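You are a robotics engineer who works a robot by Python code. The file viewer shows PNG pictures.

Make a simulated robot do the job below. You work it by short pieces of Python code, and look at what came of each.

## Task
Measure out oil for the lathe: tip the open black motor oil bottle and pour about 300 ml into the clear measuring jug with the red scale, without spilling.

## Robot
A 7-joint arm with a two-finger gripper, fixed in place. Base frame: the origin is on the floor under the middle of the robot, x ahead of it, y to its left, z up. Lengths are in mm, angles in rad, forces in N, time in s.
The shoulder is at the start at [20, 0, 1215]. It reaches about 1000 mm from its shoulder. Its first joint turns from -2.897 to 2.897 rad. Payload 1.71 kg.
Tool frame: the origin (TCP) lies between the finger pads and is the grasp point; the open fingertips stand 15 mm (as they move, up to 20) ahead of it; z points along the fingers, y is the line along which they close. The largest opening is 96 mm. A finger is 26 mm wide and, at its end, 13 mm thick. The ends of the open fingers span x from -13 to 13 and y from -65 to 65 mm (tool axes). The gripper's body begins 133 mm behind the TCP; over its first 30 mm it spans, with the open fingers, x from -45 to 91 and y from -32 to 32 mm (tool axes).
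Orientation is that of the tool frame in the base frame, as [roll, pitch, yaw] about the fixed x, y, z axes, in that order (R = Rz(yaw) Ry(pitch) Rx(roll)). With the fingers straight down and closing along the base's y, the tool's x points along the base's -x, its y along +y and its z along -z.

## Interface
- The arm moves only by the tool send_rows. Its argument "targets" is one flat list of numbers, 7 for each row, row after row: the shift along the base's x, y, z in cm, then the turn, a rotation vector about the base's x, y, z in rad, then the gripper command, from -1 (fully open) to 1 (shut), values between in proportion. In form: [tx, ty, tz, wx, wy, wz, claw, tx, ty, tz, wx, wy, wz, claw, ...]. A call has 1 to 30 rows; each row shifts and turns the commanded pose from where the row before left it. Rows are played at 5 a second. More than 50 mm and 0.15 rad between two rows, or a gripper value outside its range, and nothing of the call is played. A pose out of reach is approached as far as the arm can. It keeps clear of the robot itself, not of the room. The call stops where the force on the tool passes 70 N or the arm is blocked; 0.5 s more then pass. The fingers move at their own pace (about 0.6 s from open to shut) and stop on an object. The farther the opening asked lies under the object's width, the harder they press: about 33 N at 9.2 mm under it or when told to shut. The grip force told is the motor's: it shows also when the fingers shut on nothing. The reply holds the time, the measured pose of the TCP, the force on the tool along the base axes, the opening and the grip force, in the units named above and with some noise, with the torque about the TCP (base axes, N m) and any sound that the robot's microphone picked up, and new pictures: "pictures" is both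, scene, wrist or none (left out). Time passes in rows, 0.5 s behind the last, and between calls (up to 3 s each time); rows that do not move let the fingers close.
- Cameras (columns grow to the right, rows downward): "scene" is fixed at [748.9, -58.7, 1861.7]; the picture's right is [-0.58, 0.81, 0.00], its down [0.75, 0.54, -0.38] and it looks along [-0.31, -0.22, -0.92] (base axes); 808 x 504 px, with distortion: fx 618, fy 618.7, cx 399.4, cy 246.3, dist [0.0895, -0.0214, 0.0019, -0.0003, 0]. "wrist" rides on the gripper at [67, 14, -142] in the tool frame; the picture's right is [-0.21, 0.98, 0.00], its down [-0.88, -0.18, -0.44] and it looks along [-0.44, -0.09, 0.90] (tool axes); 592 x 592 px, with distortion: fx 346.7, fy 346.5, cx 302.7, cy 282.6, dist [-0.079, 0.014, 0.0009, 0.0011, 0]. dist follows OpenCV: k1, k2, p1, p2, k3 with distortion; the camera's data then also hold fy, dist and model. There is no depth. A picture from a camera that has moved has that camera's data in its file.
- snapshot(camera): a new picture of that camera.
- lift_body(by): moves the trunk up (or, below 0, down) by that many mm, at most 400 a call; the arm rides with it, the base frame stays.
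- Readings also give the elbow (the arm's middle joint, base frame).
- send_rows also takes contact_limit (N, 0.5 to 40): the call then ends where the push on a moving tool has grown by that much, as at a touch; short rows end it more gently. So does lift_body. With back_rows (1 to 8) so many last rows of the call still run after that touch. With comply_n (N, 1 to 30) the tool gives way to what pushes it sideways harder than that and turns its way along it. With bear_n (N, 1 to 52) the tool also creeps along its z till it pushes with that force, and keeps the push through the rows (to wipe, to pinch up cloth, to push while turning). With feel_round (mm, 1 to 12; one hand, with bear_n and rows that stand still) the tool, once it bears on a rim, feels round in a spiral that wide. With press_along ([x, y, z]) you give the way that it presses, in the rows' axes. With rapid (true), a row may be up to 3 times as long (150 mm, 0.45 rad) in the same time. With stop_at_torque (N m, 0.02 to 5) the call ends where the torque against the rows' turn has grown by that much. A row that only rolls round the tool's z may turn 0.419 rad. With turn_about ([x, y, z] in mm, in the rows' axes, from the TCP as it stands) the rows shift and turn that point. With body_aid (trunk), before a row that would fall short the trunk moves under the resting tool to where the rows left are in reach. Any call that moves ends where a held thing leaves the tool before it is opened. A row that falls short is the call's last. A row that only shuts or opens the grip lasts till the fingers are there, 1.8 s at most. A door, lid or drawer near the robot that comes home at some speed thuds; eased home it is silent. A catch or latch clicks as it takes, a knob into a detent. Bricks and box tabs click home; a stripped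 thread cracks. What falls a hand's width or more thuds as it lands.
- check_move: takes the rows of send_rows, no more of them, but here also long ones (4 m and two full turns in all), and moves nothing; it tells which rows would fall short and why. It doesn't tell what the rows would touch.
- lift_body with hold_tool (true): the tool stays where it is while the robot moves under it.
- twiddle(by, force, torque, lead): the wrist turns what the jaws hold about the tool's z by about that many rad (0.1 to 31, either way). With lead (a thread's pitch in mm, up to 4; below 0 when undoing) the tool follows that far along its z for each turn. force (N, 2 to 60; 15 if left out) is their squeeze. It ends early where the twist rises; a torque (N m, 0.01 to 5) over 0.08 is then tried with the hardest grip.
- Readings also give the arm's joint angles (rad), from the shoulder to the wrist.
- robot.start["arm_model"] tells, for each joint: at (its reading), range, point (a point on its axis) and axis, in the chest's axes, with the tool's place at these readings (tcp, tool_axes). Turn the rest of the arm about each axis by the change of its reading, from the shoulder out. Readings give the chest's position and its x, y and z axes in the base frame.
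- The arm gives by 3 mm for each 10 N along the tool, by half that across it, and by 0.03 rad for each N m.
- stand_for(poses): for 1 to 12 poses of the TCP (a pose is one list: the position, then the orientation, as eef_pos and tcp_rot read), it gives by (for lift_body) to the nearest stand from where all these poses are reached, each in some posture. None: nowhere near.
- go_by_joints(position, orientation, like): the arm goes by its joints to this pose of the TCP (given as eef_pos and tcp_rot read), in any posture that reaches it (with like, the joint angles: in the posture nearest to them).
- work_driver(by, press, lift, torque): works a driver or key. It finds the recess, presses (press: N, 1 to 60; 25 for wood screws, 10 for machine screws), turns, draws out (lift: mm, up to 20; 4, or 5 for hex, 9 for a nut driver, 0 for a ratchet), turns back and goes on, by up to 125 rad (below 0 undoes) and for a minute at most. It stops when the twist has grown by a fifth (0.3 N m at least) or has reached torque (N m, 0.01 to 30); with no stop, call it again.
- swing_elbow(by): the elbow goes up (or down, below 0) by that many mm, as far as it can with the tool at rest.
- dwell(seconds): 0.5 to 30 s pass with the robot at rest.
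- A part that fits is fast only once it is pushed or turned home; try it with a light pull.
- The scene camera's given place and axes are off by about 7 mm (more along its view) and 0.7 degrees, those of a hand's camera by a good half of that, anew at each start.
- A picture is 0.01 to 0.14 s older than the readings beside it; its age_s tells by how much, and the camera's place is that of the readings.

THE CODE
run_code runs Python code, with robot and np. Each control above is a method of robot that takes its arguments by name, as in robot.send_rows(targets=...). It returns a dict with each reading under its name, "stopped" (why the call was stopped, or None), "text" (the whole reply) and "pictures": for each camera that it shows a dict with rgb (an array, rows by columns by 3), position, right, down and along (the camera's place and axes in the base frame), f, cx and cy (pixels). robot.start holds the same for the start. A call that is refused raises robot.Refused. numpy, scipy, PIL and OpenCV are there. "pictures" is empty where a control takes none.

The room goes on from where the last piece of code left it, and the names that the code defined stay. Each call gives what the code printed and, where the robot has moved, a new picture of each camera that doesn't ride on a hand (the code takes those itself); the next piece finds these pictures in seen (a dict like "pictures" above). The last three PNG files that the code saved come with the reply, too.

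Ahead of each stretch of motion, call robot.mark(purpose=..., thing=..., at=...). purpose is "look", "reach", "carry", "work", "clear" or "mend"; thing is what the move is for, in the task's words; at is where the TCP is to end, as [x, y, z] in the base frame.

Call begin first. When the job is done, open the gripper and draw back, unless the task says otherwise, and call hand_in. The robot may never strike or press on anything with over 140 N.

Request:
begin()

```text
The code runs in /workdir/runs/start0.
t: 0.0
eef_pos: [345.4, -218.0, 1364.4]
tcp_rot: [3.141, 0.001, 3.141]
contact_force: [-0.3, 0.2, -0.1]
ft_torque: [0.04, 0.01, 0.0]
gripper_width: 95.9
grip_force: 0.1
joint angles: [0.548, -0.021, -0.08, 1.681, 0.009, 1.47, -0.628]
elbow: [45.5, -16.8, 1619.3]
trunk travel left (down, up): [-294.0, 91.0]
chest position: [20.3, 1.1, 1214.4]
chest axes: [[0.9999, -0.0002, -0.0165], [0.0002, 1.0, 0.0], [0.0165, 0.0, 0.9999]]
at 0 s; pictures: scene
```

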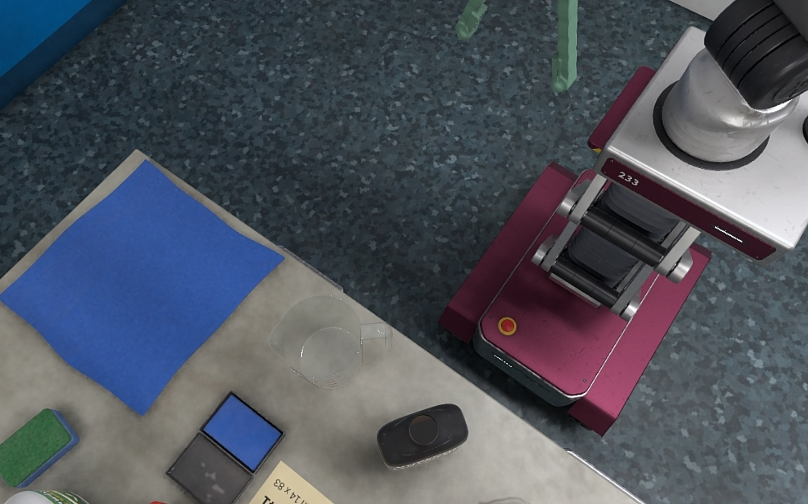

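```python
from PIL import Image
import cv2
print(robot.start.keys())
print(robot.start['text'])
print(robot.start['arm_model'])
s=robot.snapshot(camera='scene'); w=robot.snapshot(camera='wrist')
print(s.keys()); 
S=s['pictures']['scene']; W=w['pictures']['wrist']
for P in (S,W):
    print({k:v for k,v in P.items() if k!='rgb'})
Image.fromarray(W['rgb']).resize((1184,1184),Image.LANCZOS).save('w0.png')
Image.fromarray(S['rgb']).crop((240,260,520,504)).resize((1400,1220),Image.LANCZOS).save('s0.png')
```

```text
dict_keys(['stopped', 'text', 't', 'eef_pos', 'tcp_rot', 'contact_force', 'ft_torque', 'gripper_width', 'grip_force', 'joint angles', 'elbow', 'trunk travel left (down, up)', 'chest position', 'chest axes', 'pictures', 'arm_model'])
t: 0.0
eef_pos: [345.4, -218.0, 1364.4]
tcp_rot: [3.141, 0.001, 3.141]
contact_force: [-0.3, 0.2, -0.1]
ft_torque: [0.04, 0.01, 0.0]
gripper_width: 95.9
grip_force: 0.1
joint angles: [0.548, -0.021, -0.08, 1.681, 0.009, 1.47, -0.628]
elbow: [45.5, -16.8, 1619.3]
trunk travel left (down, up): [-294.0, 91.0]
chest position: [20.3, 1.1, 1214.4]
chest axes: [[0.9999, -0.0002, -0.0165], [0.0002, 1.0, 0.0], [0.0165, 0.0, 0.9999]]
{'at': [0.54734, -0.02077, -0.07941, 1.68005, 0.00873, 1.46887, -0.62745], 'range': [[-2.86234, 2.86234], [-1.46608, 2.05949], [-2.56563, 2.56563], [0.03491, 2.56563], [-2.86234, 2.86234], [-2.00713, 2.00713], [-3.00197, 3.00197]], 'point': [[2.7, 0.0, -168.9], [-0.1, 0.0, 0.5], [-4.2, 1.3, 121.2], [17.3, -18.2, 404.1], [106.7, -83.3, 434.4], [292.1, -217.4, 417.1], [294.5, -217.3, 347.2]], 'axis': [[0.0165, 0.0, -0.9999], [0.5203, 0.8539, 0.0086], [-0.0342, 0.0108, 0.9994], [0.5864, 0.81, 0.0113], [0.8082, -0.5841, -0.0751], [0.5868, 0.8095, 0.0199], [0.0333, 0.0005, -0.9994]], 'slides': [False, False, False, False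, False, False, False], 'tcp': [300.7, -217.2, 160.3], 'tool_axes': [[-0.9994, 0.0001, -0.0333], [0.0001, 1.0, 0.0005], [0.0333, 0.0005, -0.9994]]}
dict_keys(['stopped', 'text', 'taken', 'pictures'])
{'position': array([ 748.9,  -58.7, 1861.7]), 'right': array([-0.5829,  0.8125,  0.    ]), 'down': array([ 0.7507,  0.5386, -0.3827]), 'along': array([-0.3109, -0.2231, -0.9239]), 'f': 618.0, 'cx': 399.4, 'cy': 246.3, 'fy': 618.7, 'dist': array([ 0.0895, -0.0214,  0.0019, -0.0003,  0.    ]), 'model': 'radial', 'age_s': 0.052}
{'position': array([ 279. , -202.6, 1505. ]), 'right': array([0.2082, 0.9781, 0.001 ]), 'down': array([ 0.8758, -0.1869,  0.445 ]), 'along': array([ 0.4354, -0.0919, -0.8955]), 'f': 346.7, 'cx': 302.7, 'cy': 282.6, 'fy': 346.5, 'dist': array([-0.079 ,  0.014 ,  0.0009,  0.0011,  0.    ]), 'model': 'radial', 'age_s': 0.039}
at 0 s; pictures: w0.png, s0.png
```

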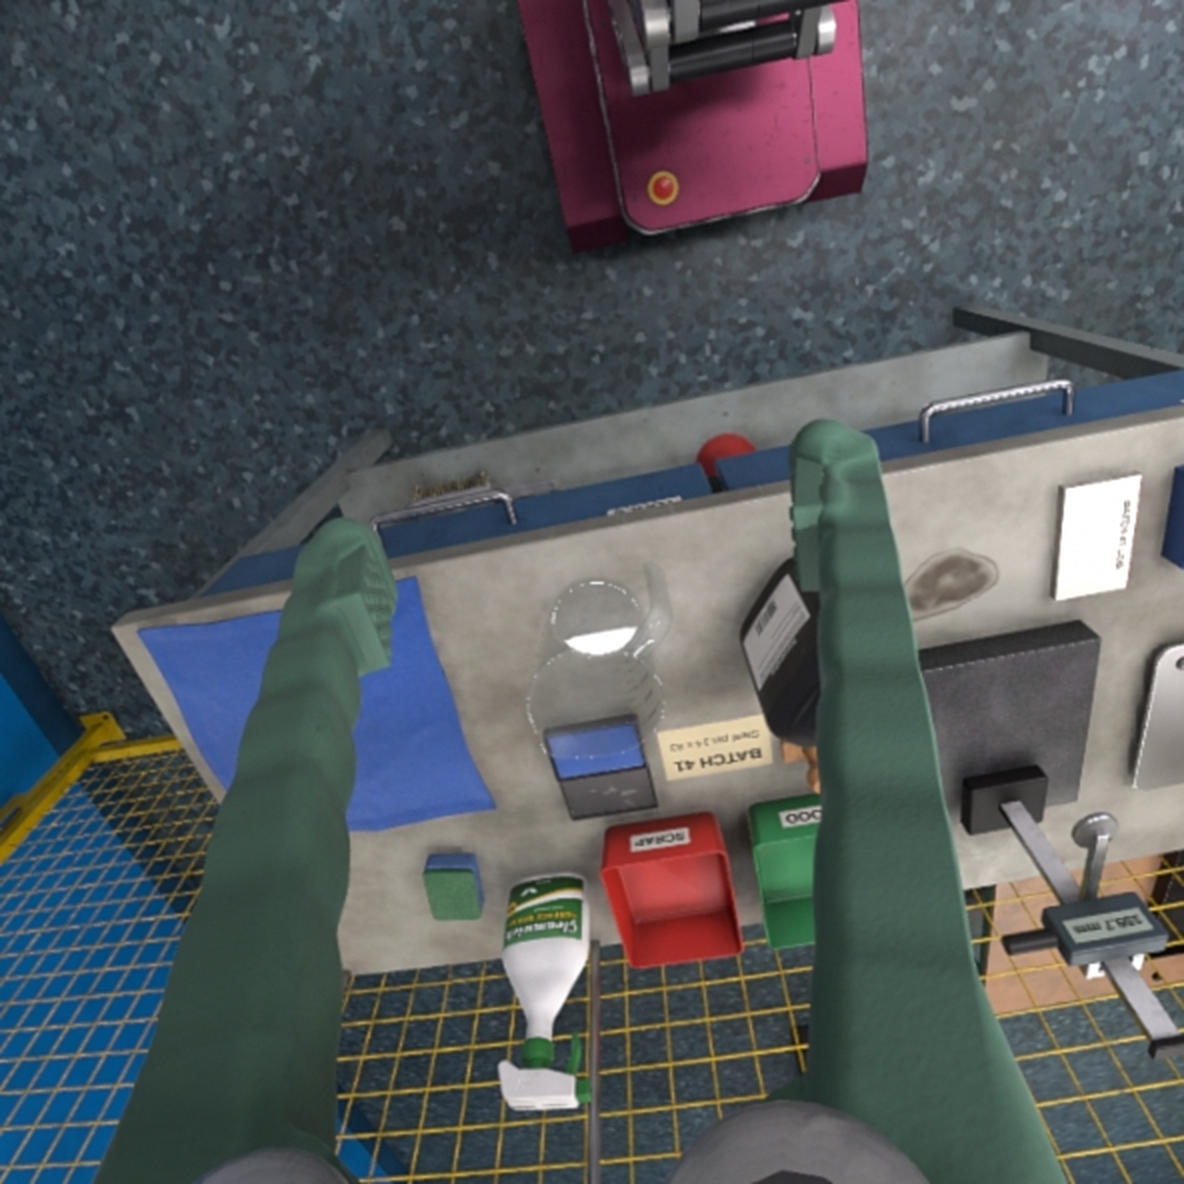

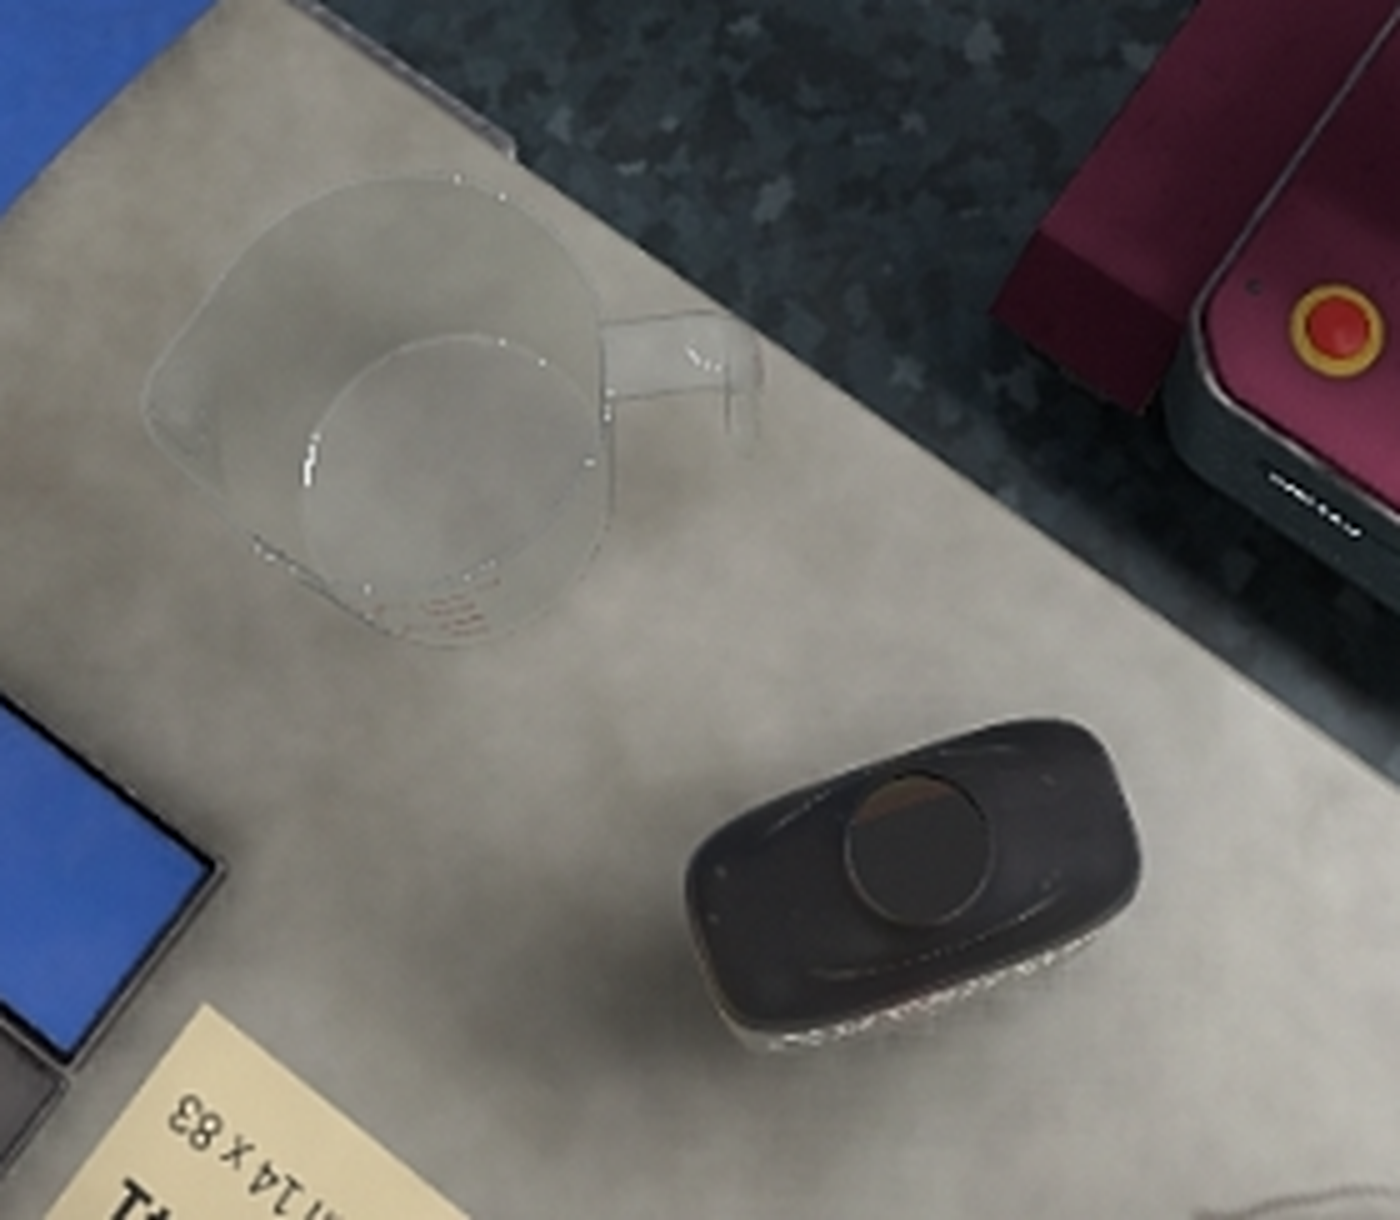

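```python
from scipy.spatial.transform import Rotation as Rot
def K(P): return np.array([[P['f'],0,P['cx']],[0,P['fy'],P['cy']],[0,0,1.]])
def Rc(P):
    M=np.array([P['right'],P['down'],P['along']]).T
    u,_,vt=np.linalg.svd(M); return u@vt
def ray(P,u,v):
    p=cv2.undistortPointsIter(np.array([[[u,v]]],float),K(P),np.array(P['dist']),None,None,(cv2.TERM_CRITERIA_COUNT|cv2.TERM_CRITERIA_EPS,50,1e-9))[0,0]
    d=Rc(P)@np.array([p[0],p[1],1]); return np.array(P['position'],float),d/np.linalg.norm(d)
def onz(P,u,v,z):
    o,d=ray(P,u,v); return o+d*(z-o[2])/d[2]
def proj(P,X):
    X=np.atleast_2d(np.array(X,float)); Xc=(X-P['position'])@Rc(P)
    return cv2.projectPoints(Xc,np.zeros(3),np.zeros(3),K(P),np.array(P['dist']))[0][:,0]
def tri(*obs):
    A=np.zeros((3,3));b=np.zeros(3);rs=[]
    for P,u,v in obs:
        o,d=ray(P,u,v);M=np.eye(3)-np.outer(d,d);A+=M;b+=M@o;rs.append((o,M))
    X=np.linalg.solve(A,b);return X.round(1),[round(float(np.linalg.norm(M@(X-o))),1) for o,M in rs]
def avg(cam,n=6):
    L=[robot.snapshot(camera=cam)['pictures'][cam] for _ in range(n)]
    P=dict(L[-1]);P['rgb']=np.mean([l['rgb'] for l in L],0).astype(np.uint8);return P
def crop(P,box,sc,name,gamma=1,grid=20,pts=None):
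    im=Image.fromarray(P['rgb']).crop(box).resize(((box[2]-box[0])*sc,(box[3]-box[1])*sc),Image.BICUBIC)
    a=(255*(np.array(im)/255.)**gamma).astype(np.uint8).copy()
    if grid:
        for x in range((box[0]//grid+1)*grid,box[2],grid):
            X=int((x-box[0]+.5)*sc);cv2.line(a,(X,0),(X,12),(255,255,0),1);cv2.putText(a,str(x),(X+2,24),0,.45,(255,255,0),1)
        for y in range((box[1]//grid+1)*grid,box[3],grid):
            Y=int((y-box[1]+.5)*sc);cv2.line(a,(0,Y),(12,Y),(255,255,0),1);cv2.putText(a,str(y),(14,Y+4),0,.45,(255,255,0),1)
    if pts is not None:
        for u,v in proj(P,pts):
            if abs(u)<5000 and abs(v)<5000: cv2.circle(a,(int((u-box[0]+.5)*sc),int((v-box[1]+.5)*sc)),2,(255,0,0),-1)
    Image.fromarray(a).save(name)
S0=avg('scene');W0=avg('wrist')
for a,b in [((137,150),(112,629)),((145,159),(139,629)),((284,257),(416,577)),((143,415),(495,808)),((280.5,460),(657,732))]:
    print(tri((S0,*a),(W0,b[0]/2-.5,b[1]/2-.5)))
crop(W0,(240,260,460,410),6,'w0.png',0.8)
crop(S0,(255,280,405,405),9,'s0.png')
crop(S0,(360,385,490,485),10,'s1.png',0.6)
```

```text
(array([ 540.2, -793.7,  890.1]), [8.8, 8.8])
(array([ 546.5, -766.8,  889.6]), [6.2, 6.2])
(array([ 549.8, -448.4,  888. ]), [7.1, 7.1])
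(array([ 868.4, -456.8,  889.1]), [9.2, 9.2])
(array([ 801.1, -246.9,  879.7]), [7.4, 7.4])
at 0 s; pictures: w0.png, s0.png, s1.png
```

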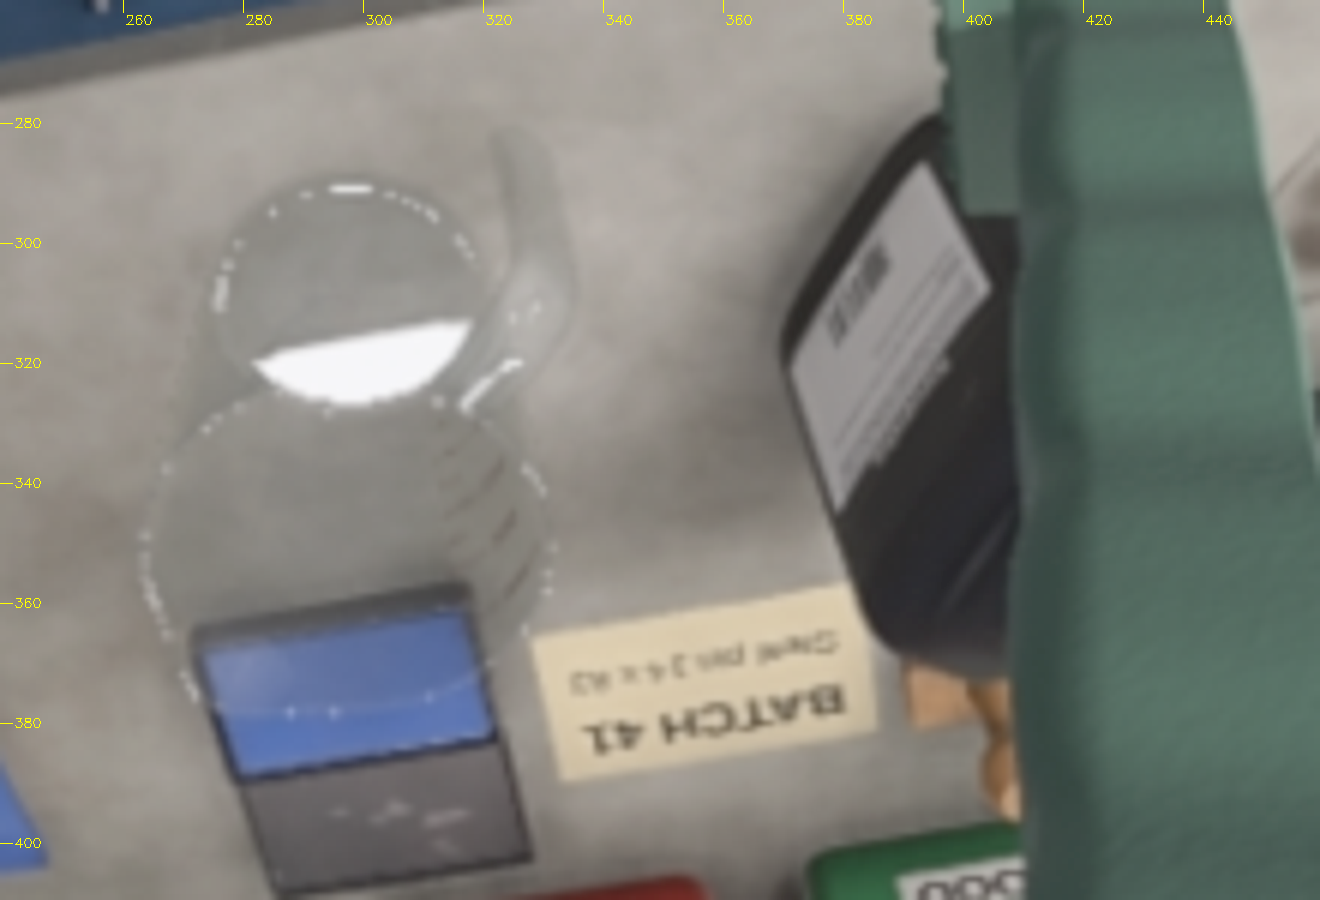

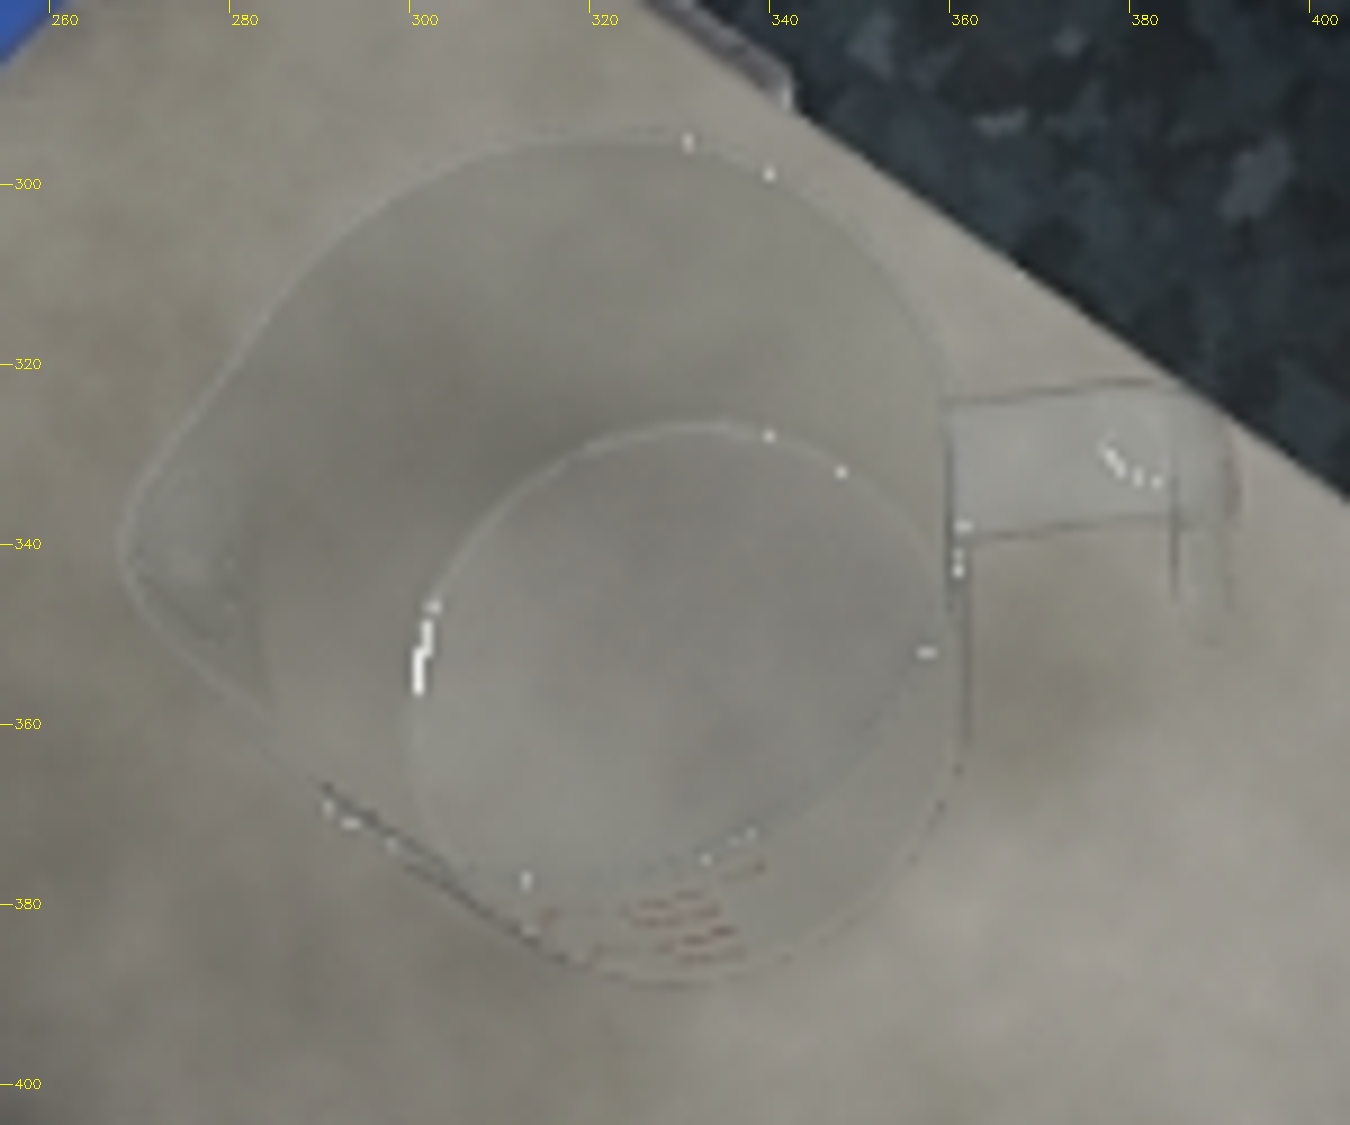

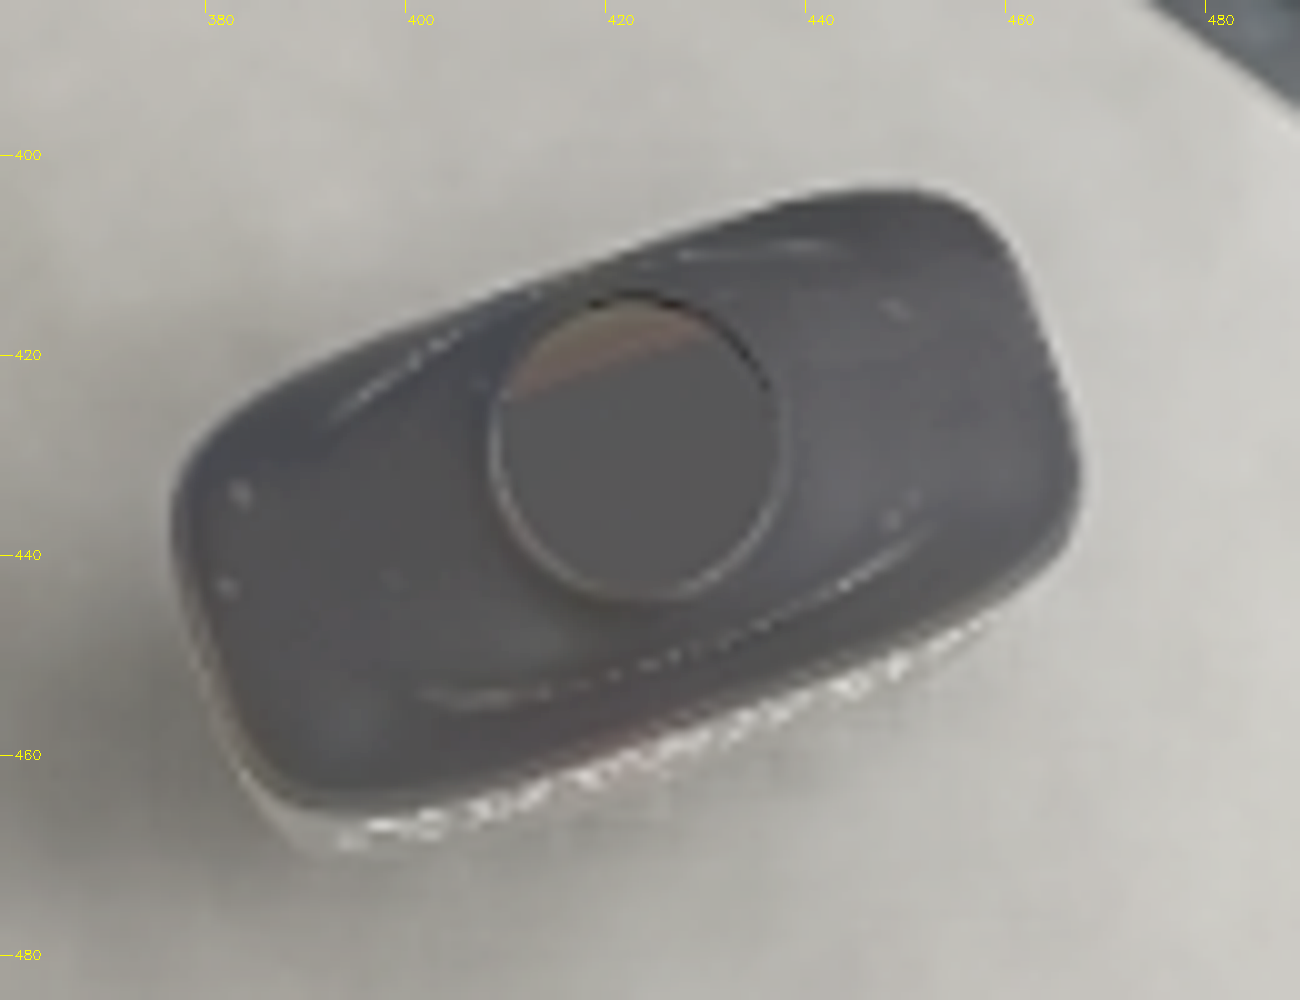

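```python
print('jug bottom',tri((S0,330.5,357.5),(W0,297.5,309)))
print('jug top',tri((S0,319.5,336),(W0,297.5,353)))
for z in (888,): 
    print([onz(S0,u,v,z).round() for u,v in [(300.5,357),(360.5,357),(331,327),(330,389)]])
    print([onz(W0,u,v,z).round() for u,v in [(276,309),(319.5,309),(297.5,291),(298,327)]])
for z in (1020,): 
    print([onz(S0,u,v,z).round() for u,v in [(361,337),(322,294),(316,378),(268,340)]])
    print([onz(W0,u,v,z).round() for u,v in [(263.5,351),(331.5,351),(297,378)]])
for z in (888,1050,1100,1130):
    print(z,'neck',[onz(S0,u,v,z).round() for u,v in [(408.7,429),(438,429),(423.3,429)]])
    print(z,'body',[onz(S0,u,v,z).round() for u,v in [(379,449),(464.5,420),(417,411.5),(430,457)]])
```

```text
jug bottom (array([ 638.9, -281.8,  880.4]), [8.4, 8.4])
jug top (array([ 640.5, -280.5, 1025.8]), [8.2, 8.2])
[array([ 666., -311.,  888.]), array([ 611., -233.,  888.]), array([ 600., -301.,  888.]), array([ 678., -242.,  888.])]
[array([ 627., -333.,  888.]), array([ 646., -245.,  888.]), array([ 595., -280.,  888.]), array([ 680., -298.,  888.])]
[array([ 607., -226., 1020.]), array([ 590., -309., 1020.]), array([ 687., -241., 1020.]), array([ 685., -328., 1020.])]
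[array([ 631., -347., 1020.]), array([ 655., -231., 1020.]), array([ 702., -303., 1020.])]
888 neck [array([ 655., -109.,  888.]), array([629., -73., 888.]), array([642., -91., 888.])]
888 body [array([ 704., -128.,  888.]), array([595., -48., 888.]), array([ 627., -113.,  888.]), array([669., -61., 888.])]
1050 neck [array([ 671., -101., 1050.]), array([ 649.,  -71., 1050.]), array([ 660.,  -86., 1050.])]
1050 body [array([ 711., -117., 1050.]), array([ 620.,  -50., 1050.]), array([ 647., -104., 1050.]), array([ 682.,  -60., 1050.])]
1100 neck [array([ 675.,  -98., 1100.]), array([ 655.,  -70., 1100.]), array([ 665.,  -84., 1100.])]
1100 body [array([ 714., -113., 1100.]), array([ 628.,  -50., 1100.]), array([ 653., -101., 1100.]), array([ 686.,  -60., 1100.])]
1130 neck [array([ 678.,  -96., 1130.]), array([ 659.,  -69., 1130.]), array([ 669.,  -83., 1130.])]
1130 body [array([ 715., -111., 1130.]), array([ 633.,  -50., 1130.]), array([ 657., -100., 1130.]), array([ 689.,  -60., 1130.])]
at 0 s; pictures: none, as the robot has not moved
```

```python
def RT(r): return Rot.from_euler('xyz',r['tcp_rot']).as_matrix()
R0=RT(robot.start);p0=np.array(robot.start['eef_pos'])
def tool_ray(P,u,v,R,p):
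    o,d=ray(P,u,v);return R.T@(o-p),R.T@d
for nm,pts in (('L',[(370,530),(395,600),(388,665),(358,672),(355,780),(348,880),(336,1000),(335,1150)]),('Lo',[(295,580),(265,680),(215,830),(160,1000),(105,1170)]),('R',[(792,470),(800,590),(818,592),(815,750),(815,900),(805,1080)]),('Ro',[(878,450),(910,620),(945,800),(975,980),(1055,1170)])):
    for u,v in pts:
        o,d=tool_ray(W0,u/2,v/2,R0,p0)
        print(nm,u,v,[(o+d*(x-o[0])/d[0]).round() for x in (-12,0,12)])
crop(W0,(100,190,500,592),3,'w0.png',0.7)
print(s['text'],s['taken'])
```

```text
L 370 530 [array([-12., -87.,  85.]), array([  0., -72.,  51.]), array([ 12., -56.,  16.])]
L 395 600 [array([-12., -60.,  24.]), array([  0., -49.,  -1.]), array([ 12., -37., -27.])]
L 388 665 [array([-12., -52., -10.]), array([  0., -42., -30.]), array([ 12., -31., -50.])]
L 358 672 [array([-12., -59., -10.]), array([  0., -48., -30.]), array([ 12., -36., -50.])]
L 355 780 [array([-12., -48., -47.]), array([  0., -38., -62.]), array([ 12., -28., -76.])]
L 348 880 [array([-12., -41., -70.]), array([  0., -32., -81.]), array([ 12., -24., -92.])]
L 336 1000 [array([-12., -36., -89.]), array([  0., -28., -97.]), array([  12.,  -20., -105.])]
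L 335 1150 [array([ -12.,  -31., -106.]), array([   0.,  -24., -112.]), array([  12.,  -16., -117.])]
Lo 295 580 [array([ -12., -103.,   53.]), array([  0., -85.,  23.]), array([ 12., -66.,  -7.])]
Lo 265 680 [array([-12., -85.,  -6.]), array([  0., -70., -27.]), array([ 12., -54., -48.])]
Lo 215 830 [array([-12., -72., -55.]), array([  0., -59., -68.]), array([ 12., -45., -81.])]
Lo 160 1000 [array([-12., -64., -87.]), array([  0., -52., -95.]), array([  12.,  -39., -104.])]
Lo 105 1170 [array([ -12.,  -59., -107.]), array([   0.,  -47., -112.]), array([  12.,  -36., -118.])]
R 792 470 [array([-12.,  58.,  62.]), array([ 0., 51., 31.]), array([12., 45., -0.])]
R 800 590 [array([-12.,  42.,  -9.]), array([  0.,  38., -30.]), array([ 12.,  34., -50.])]
R 818 592 [array([-12.,  45., -12.]), array([  0.,  41., -31.]), array([ 12.,  36., -51.])]
R 815 750 [array([-12.,  32., -58.]), array([  0.,  30., -71.]), array([ 12.,  27., -83.])]
R 815 900 [array([-12.,  25., -84.]), array([  0.,  24., -93.]), array([  12.,   22., -101.])]
R 805 1080 [array([ -12.,   19., -104.]), array([   0.,   19., -110.]), array([  12.,   18., -115.])]
Ro 878 450 [array([-12.,  85.,  65.]), array([ 0., 74., 33.]), array([12., 64.,  2.])]
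Ro 910 620 [array([-12.,  59., -28.]), array([  0.,  52., -45.]), array([ 12.,  45., -62.])]
Ro 945 800 [array([-12.,  46., -72.]), array([  0.,  42., -82.]), array([ 12.,  37., -93.])]
Ro 975 980 [array([-12.,  39., -97.]), array([   0.,   36., -103.]), array([  12.,   32., -110.])]
Ro 1055 1170 [array([ -12.,   39., -114.]), array([   0.,   35., -118.]), array([  12.,   32., -122.])]
taken
at 0 s; pictures: w0.png
```

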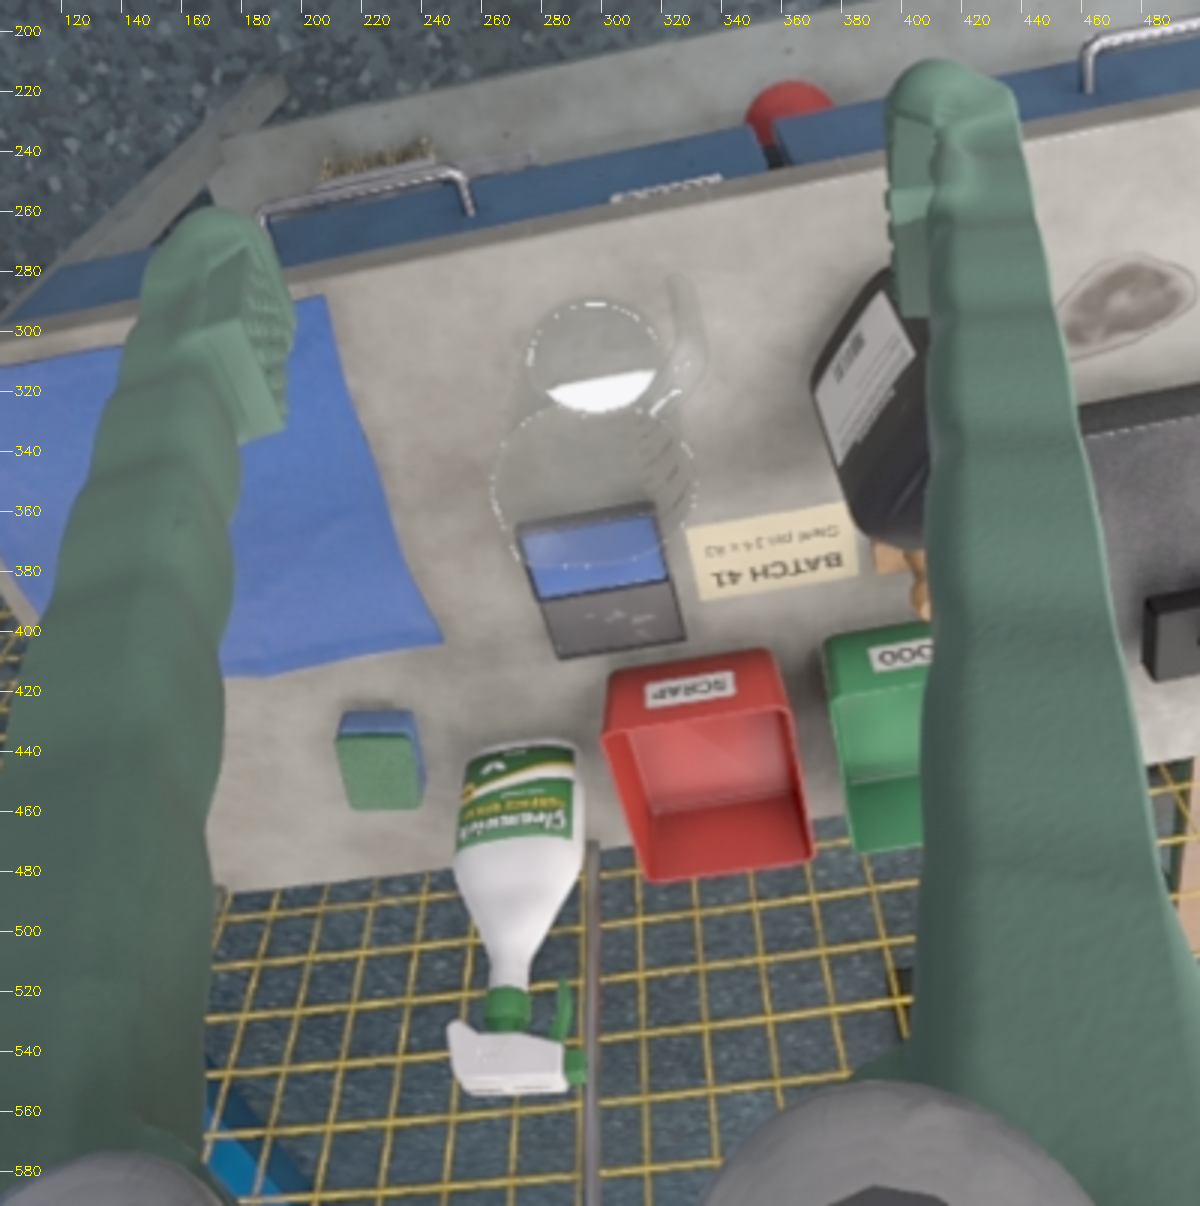

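```python
W0=avg('wrist',12)
crop(W0,(120,245,220,365),10,'a.png',1.0,10)
crop(W0,(370,200,470,320),10,'b.png',1.0,10)
crop(W0,(400,180,592,560),3,'c.png',0.8,20)
```

```text
at 0 s; pictures: a.png, b.png, c.png
```

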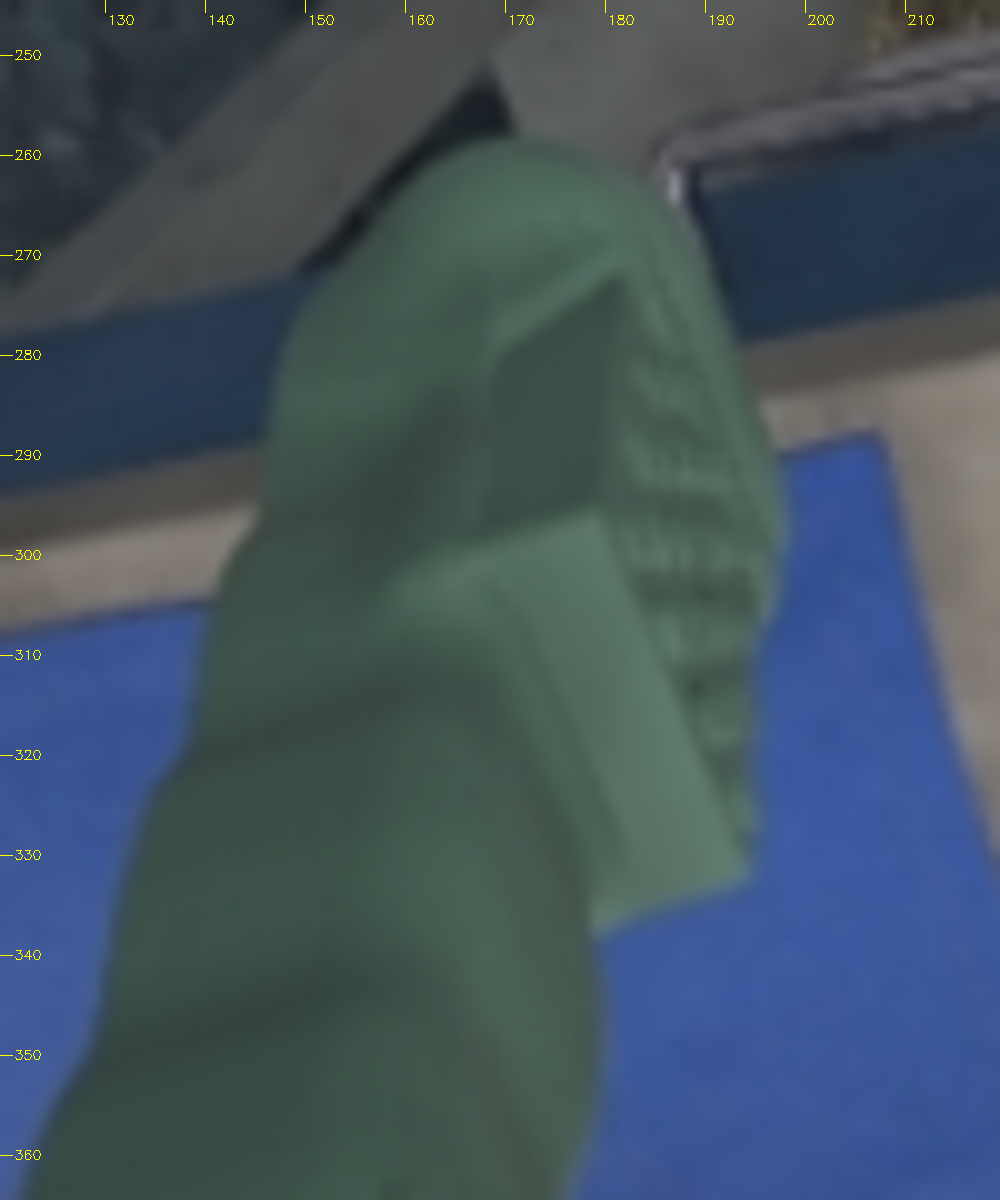

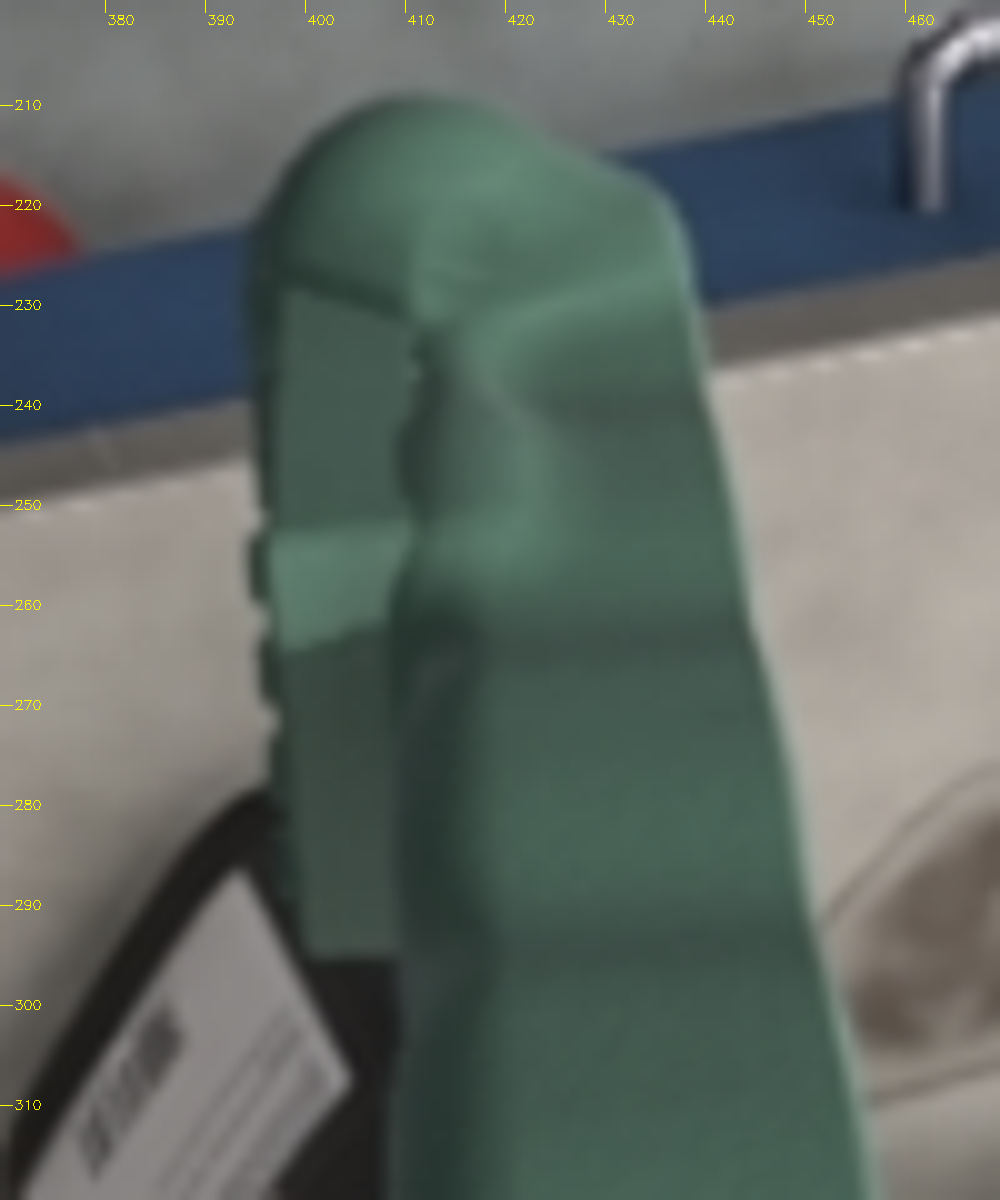

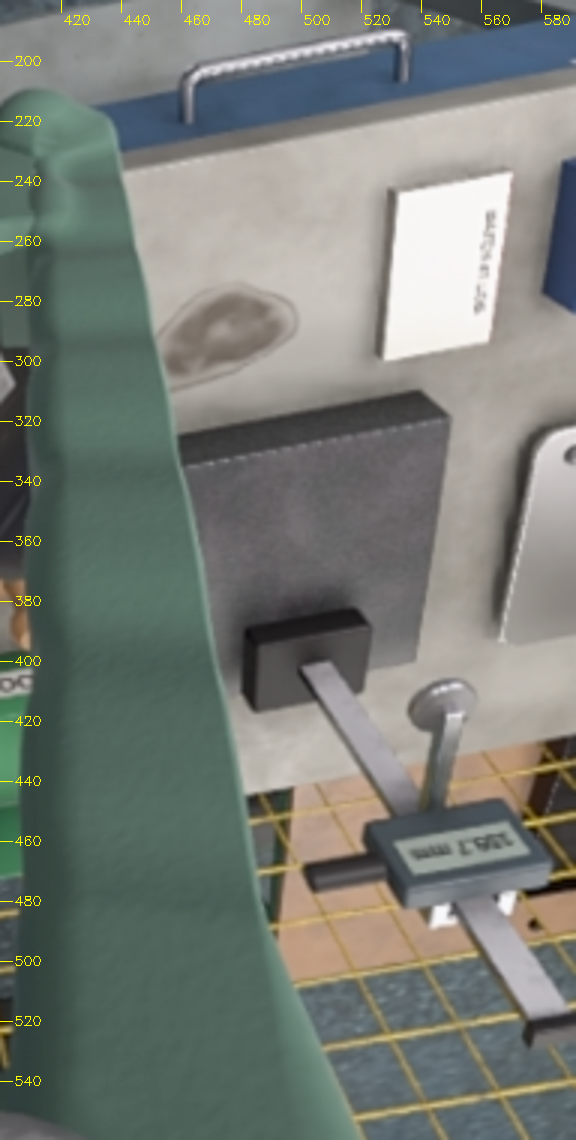

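```python
from scipy.spatial.transform import Slerp
def Rgrasp(yaw,dn):
    z=np.array([np.cos(yaw)*np.cos(dn),np.sin(yaw)*np.cos(dn),-np.sin(dn)]);y=np.array([-np.sin(yaw),np.cos(yaw),0]);return np.array([np.cross(y,z),y,z]).T
def rows_from(poses,p,R,g):
    out=[]
    for i,(q,Q) in enumerate(poses):
        gi=g[i] if hasattr(g,'__len__') else g
        out+=list((np.array(q)-p)/10)+list(Rot.from_matrix(Q@R.T).as_rotvec())+[gi];p=np.array(q);R=Q
    return [float(x) for x in out]
def eul(R): return [float(x) for x in Rot.from_matrix(R).as_euler('xyz')]
yaw=np.radians(-36.4);B=np.array([665,-92,0.]);ax=np.array([np.cos(yaw),np.sin(yaw),0])
Rg=Rgrasp(yaw,np.radians(8))
pre=B-ax*135+[0,0,1030]
sl=Slerp([0,1],Rot.from_matrix([R0,Rg]))
c1=np.array([420,20,1180.])
def path(t): return ((1-t)**2*p0+2*t*(1-t)*c1+t*t*pre, sl(t).as_matrix())
poses=[path(t) for t in np.linspace(0,1,17)[1:]]
pg=B+ax*15+[0,0,1008]
poses+=[(pg,Rg)]
tipd=np.array([ax[1],-ax[0],0])
Rp=Rot.from_rotvec(ax*np.radians(90)).as_matrix()@Rg
pp=np.array([640,-285,1080])-tipd*125
poses+=[(pg+[0,0,50],Rg),(pp,Rp)]
print(tipd,Rp@[-1,0,0],pp)
print(robot.check_move(targets=rows_from(poses,p0,R0,-1))['text'])
camT=R0.T@(W0['position']-p0);camR=R0.T@Rc(W0)
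def wcam(p,R):
    P=dict(W0);P['position']=p+R@camT;M=R@camR;P['right'],P['down'],P['along']=M.T;return P
for t in (.3,.4,.5,.6,.7,.8,.9,1):
    P=wcam(*path(t));print(t,path(t)[0].round(),P['position'].round(),proj(P,[[665,-92,888],[665,-92,1120],[640,-285,888],[640,-285,1025]]).round().tolist())
P=wcam(pp,Rp);print(proj(P,[[640,-285,888],[640,-285,930],[640,-285,1025]]).round())
```

```text
[-0.59341889 -0.8048938   0.        ] [-4.75624209e-01 -8.79648573e-01  2.26001025e-16] [ 714.17736083 -184.38827533 1080.        ]
would fall short: row 10, 11, 19 (row 10: joint 4 at its end (1 is at the shoulder); short by 8.0 mm and 0.035 rad; another posture of the arm reaches the last pose; with body_aid the robot looks for a place from which the rows are in reach)
0.3 [ 396.  -99. 1257.] [ 284.  -53. 1356.] [[367.0, 203.0], [386.0, 320.0], [257.0, 223.0], [249.0, 283.0]]
0.4 [ 415.  -71. 1222.] [ 293.  -14. 1303.] [[356.0, 172.0], [372.0, 308.0], [241.0, 198.0], [232.0, 267.0]]
0.5 [ 435.  -47. 1189.] [ 307.   19. 1249.] [[344.0, 142.0], [358.0, 299.0], [223.0, 176.0], [216.0, 253.0]]
0.6 [ 457.  -30. 1156.] [ 326.   46. 1195.] [[332.0, 114.0], [346.0, 295.0], [205.0, 155.0], [201.0, 243.0]]
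0.7 [ 480.  -17. 1123.] [ 349.   66. 1141.] [[317.0, 87.0], [336.0, 295.0], [185.0, 138.0], [187.0, 237.0]]
0.8 [ 504.  -10. 1091.] [ 377.   80. 1087.] [[302.0, 64.0], [329.0, 300.0], [163.0, 125.0], [175.0, 234.0]]
0.9 [ 530.   -8. 1060.] [ 409.   88. 1035.] [[284.0, 47.0], [325.0, 311.0], [142.0, 116.0], [166.0, 235.0]]
1 [ 556.  -12. 1030.] [446.  89. 984.] [[266.0, 39.0], [326.0, 326.0], [120.0, 115.0], [160.0, 241.0]]
[[ 55. 511.]
 [110. 507.]
 [253. 493.]]
at 0 s; pictures: scene
```

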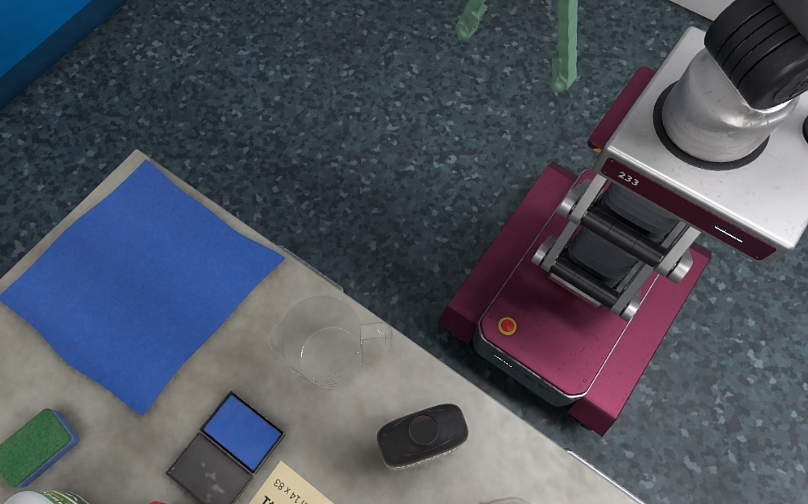

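```python
AM=robot.start['arm_model'];q_at=np.array(AM['at']);lim=np.array(AM['range'])
chp=np.array(robot.start['chest position']);chR=np.array(robot.start['chest axes']).T
def fk(q,chp=chp,chR=chR,full=False):
    R=np.eye(3);t=np.zeros(3);pts=[]
    for i in range(7):
        a=np.array(AM['axis'][i]);a/=np.linalg.norm(a);c=np.array(AM['point'][i]);pts.append(chp+chR@(R@c+t))
        Ri=Rot.from_rotvec(a*(q[i]-q_at[i])).as_matrix();t=t+R@(c-Ri@c);R=R@Ri
    p=chp+chR@(R@np.array(AM['tcp'])+t);Q=chR@R@np.array(AM['tool_axes']).T
    return (p,Q,np.array(pts)) if full else (p,Q)
q0=np.array(robot.start['joint angles']);print(fk(q0,full=True))
def ik(p,R,q):
    q=q.copy()
    for it in range(40):
        a,A=fk(q);e=np.r_[(p-a)/300,Rot.from_matrix(R@A.T).as_rotvec()]
        if np.linalg.norm(e)<1e-4:break
        J=np.zeros((6,7))
        for i in range(7):
            d=q.copy();d[i]+=1e-4;b,Bm=fk(d);J[:,i]=np.r_[(b-a)/300,Rot.from_matrix(Bm@A.T).as_rotvec()]/1e-4
        dq=J.T@np.linalg.solve(J@J.T+1e-4*np.eye(6),e);q+=dq*min(1,.2/np.abs(dq).max())
    return q
c1=np.array([500,-20,1250.])
poses=[path(t) for t in np.linspace(0,1,17)[1:]]+[(pg,Rg),(pg+[0,0,50],Rg)]
for f in (.25,.5,.75,.9,1,1.15): poses.append((pg+[0,0,50]+(pp-pg-[0,0,50])*min(f,1),Rot.from_rotvec(ax*np.radians(90*f)).as_matrix()@Rg))
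q=q0
for p,R in poses:
    q=ik(p,R,q);print(p.round(),q.round(2),fk(q,full=True)[2][[3,5]].round().tolist())
print(robot.check_move(targets=rows_from(poses,p0,R0,-1)))
```

```text
(array([ 322.88337944, -216.15635053, 1369.47912918]), array([[-0.99987036,  0.00102045,  0.01548577],
       [ 0.00103174,  0.99999798,  0.00180309],
       [-0.01548397,  0.00181892, -0.99986933]]), array([[ 2.02128800e+01,  1.09946000e+00,  1.04547234e+03],
       [ 2.02082600e+01,  1.10002305e+00,  1.21490160e+03],
       [ 1.80776344e+01,  2.41670686e+00,  1.33565661e+03],
       [ 4.41577714e+01, -1.70893635e+01,  1.61818100e+03],
       [ 1.33970690e+02, -8.23323035e+01,  1.64692276e+03],
       [ 3.18860725e+02, -2.16691107e+02,  1.62640041e+03],
       [ 3.20014849e+02, -2.16500068e+02,  1.55646640e+03]]))
[ 364. -194. 1350.] [ 0.5  -0.01 -0.03  1.73  0.02  1.33 -0.5 ] [[49.0, -16.0, 1618.0], [342.0, -187.0, 1606.0]]
[ 383. -171. 1334.] [ 0.47 -0.05  0.01  1.83  0.02  1.18 -0.4 ] [[35.0, -6.0, 1619.0], [339.0, -156.0, 1587.0]]
[ 400. -150. 1318.] [ 0.44 -0.08  0.05  1.93  0.01  1.02 -0.29] [[25.0, 1.0, 1619.0], [335.0, -126.0, 1565.0]]
[ 417. -131. 1301.] [ 0.41 -0.11  0.1   2.02 -0.02  0.86 -0.17] [[18.0, 6.0, 1619.0], [332.0, -97.0, 1541.0]]
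[ 432. -113. 1283.] [ 0.4  -0.11  0.16  2.11 -0.08  0.69 -0.02] [[16.0, 10.0, 1619.0], [329.0, -69.0, 1514.0]]
[ 448.  -96. 1264.] [ 0.4  -0.1   0.24  2.2  -0.22  0.53  0.2 ] [[19.0, 11.0, 1619.0], [326.0, -42.0, 1484.0]]
[ 462.  -81. 1244.] [ 0.45 -0.08  0.37  2.28 -0.51  0.38  0.58] [[30.0, 12.0, 1619.0], [324.0, -17.0, 1451.0]]
[ 475.  -67. 1224.] [ 0.52 -0.03  0.53  2.34 -1.1   0.33  1.26] [[49.0, 7.0, 1618.0], [322.0, 7.0, 1416.0]]
[ 488.  -55. 1202.] [ 0.48  0.06  0.59  2.4  -1.67  0.44  1.92] [[80.0, -6.0, 1615.0], [322.0, 30.0, 1379.0]]
[ 500.  -45. 1180.] [ 0.42  0.18  0.63  2.45 -1.94  0.65  2.27] [[123.0, -20.0, 1605.0], [323.0, 51.0, 1339.0]]
[ 512.  -36. 1157.] [ 0.35  0.33  0.65  2.47 -2.07  0.9   2.47] [[176.0, -31.0, 1587.0], [324.0, 70.0, 1298.0]]
[ 522.  -28. 1133.] [ 0.27  0.48  0.64  2.47 -2.14  1.14  2.62] [[233.0, -34.0, 1557.0], [327.0, 88.0, 1254.0]]
[ 532.  -22. 1109.] [ 0.19  0.64  0.6   2.46 -2.19  1.36  2.73] [[285.0, -27.0, 1519.0], [331.0, 104.0, 1209.0]]
[ 541.  -17. 1083.] [ 0.12  0.79  0.55  2.41 -2.23  1.54  2.83] [[329.0, -15.0, 1475.0], [337.0, 118.0, 1163.0]]
[ 549.  -14. 1057.] [ 0.05  0.93  0.5   2.35 -2.25  1.69  2.92] [[364.0, 1.0, 1429.0], [343.0, 129.0, 1115.0]]
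[ 556.  -12. 1030.] [ 0.    1.06  0.45  2.26 -2.26  1.82  3.  ] [[389.0, 16.0, 1380.0], [352.0, 139.0, 1066.0]]
[ 677. -101. 1008.] [ 0.15  1.11  0.32  1.94 -2.49  1.51  2.85] [[395.0, -42.0, 1361.0], [472.0, 50.0, 1044.0]]
[ 677. -101. 1058.] [ 0.16  0.99  0.34  1.99 -2.46  1.46  2.8 ] [[374.0, -43.0, 1405.0], [472.0, 50.0, 1094.0]]
[ 686. -122. 1064.] [ 0.29  1.    0.41  2.   -2.6   1.46  3.15] [[368.0, -86.0, 1402.0], [473.0, 18.0, 1097.0]]
[ 696. -143. 1069.] [ 0.42  1.04  0.5   1.99 -2.75  1.47  3.47] [[360.0, -129.0, 1391.0], [476.0, -12.0, 1094.0]]
[ 705. -164. 1074.] [ 0.54  1.09  0.58  1.96 -2.88  1.49  3.79] [[350.0, -171.0, 1373.0], [481.0, -39.0, 1088.0]]
[ 710. -176. 1078.] [ 0.61  1.13  0.64  1.94 -2.96  1.5   3.97] [[344.0, -195.0, 1358.0], [485.0, -53.0, 1083.0]]
[ 714. -184. 1080.] [ 0.65  1.16  0.68  1.92 -3.01  1.5   4.08] [[339.0, -210.0, 1347.0], [488.0, -62.0, 1080.0]]
[ 714. -184. 1080.] [ 0.69  1.22  0.74  1.91 -3.07  1.55  4.25] [[336.0, -226.0, 1326.0], [489.0, -61.0, 1072.0]]
{'stopped': None, 'text': 'would fall short: row 20, 21, 22, 23, 24 (row 20: joint 5, 7 at its end (1 is at the shoulder); short by 8.0 mm and 0.122 rad; another posture of the arm reaches the last pose; with body_aid the robot looks for a place from which the rows are in reach)', 'would fall short': 'row 20, 21, 22, 23, 24 (row 20: joint 5, 7 at its end (1 is at the shoulder); short by 8.0 mm and 0.122 rad; another posture of the arm reaches the last pose; with body_aid the robot looks for a place from which the rows are in reach)', 'pictures': {}}
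at 0 s; pictures: scene
```

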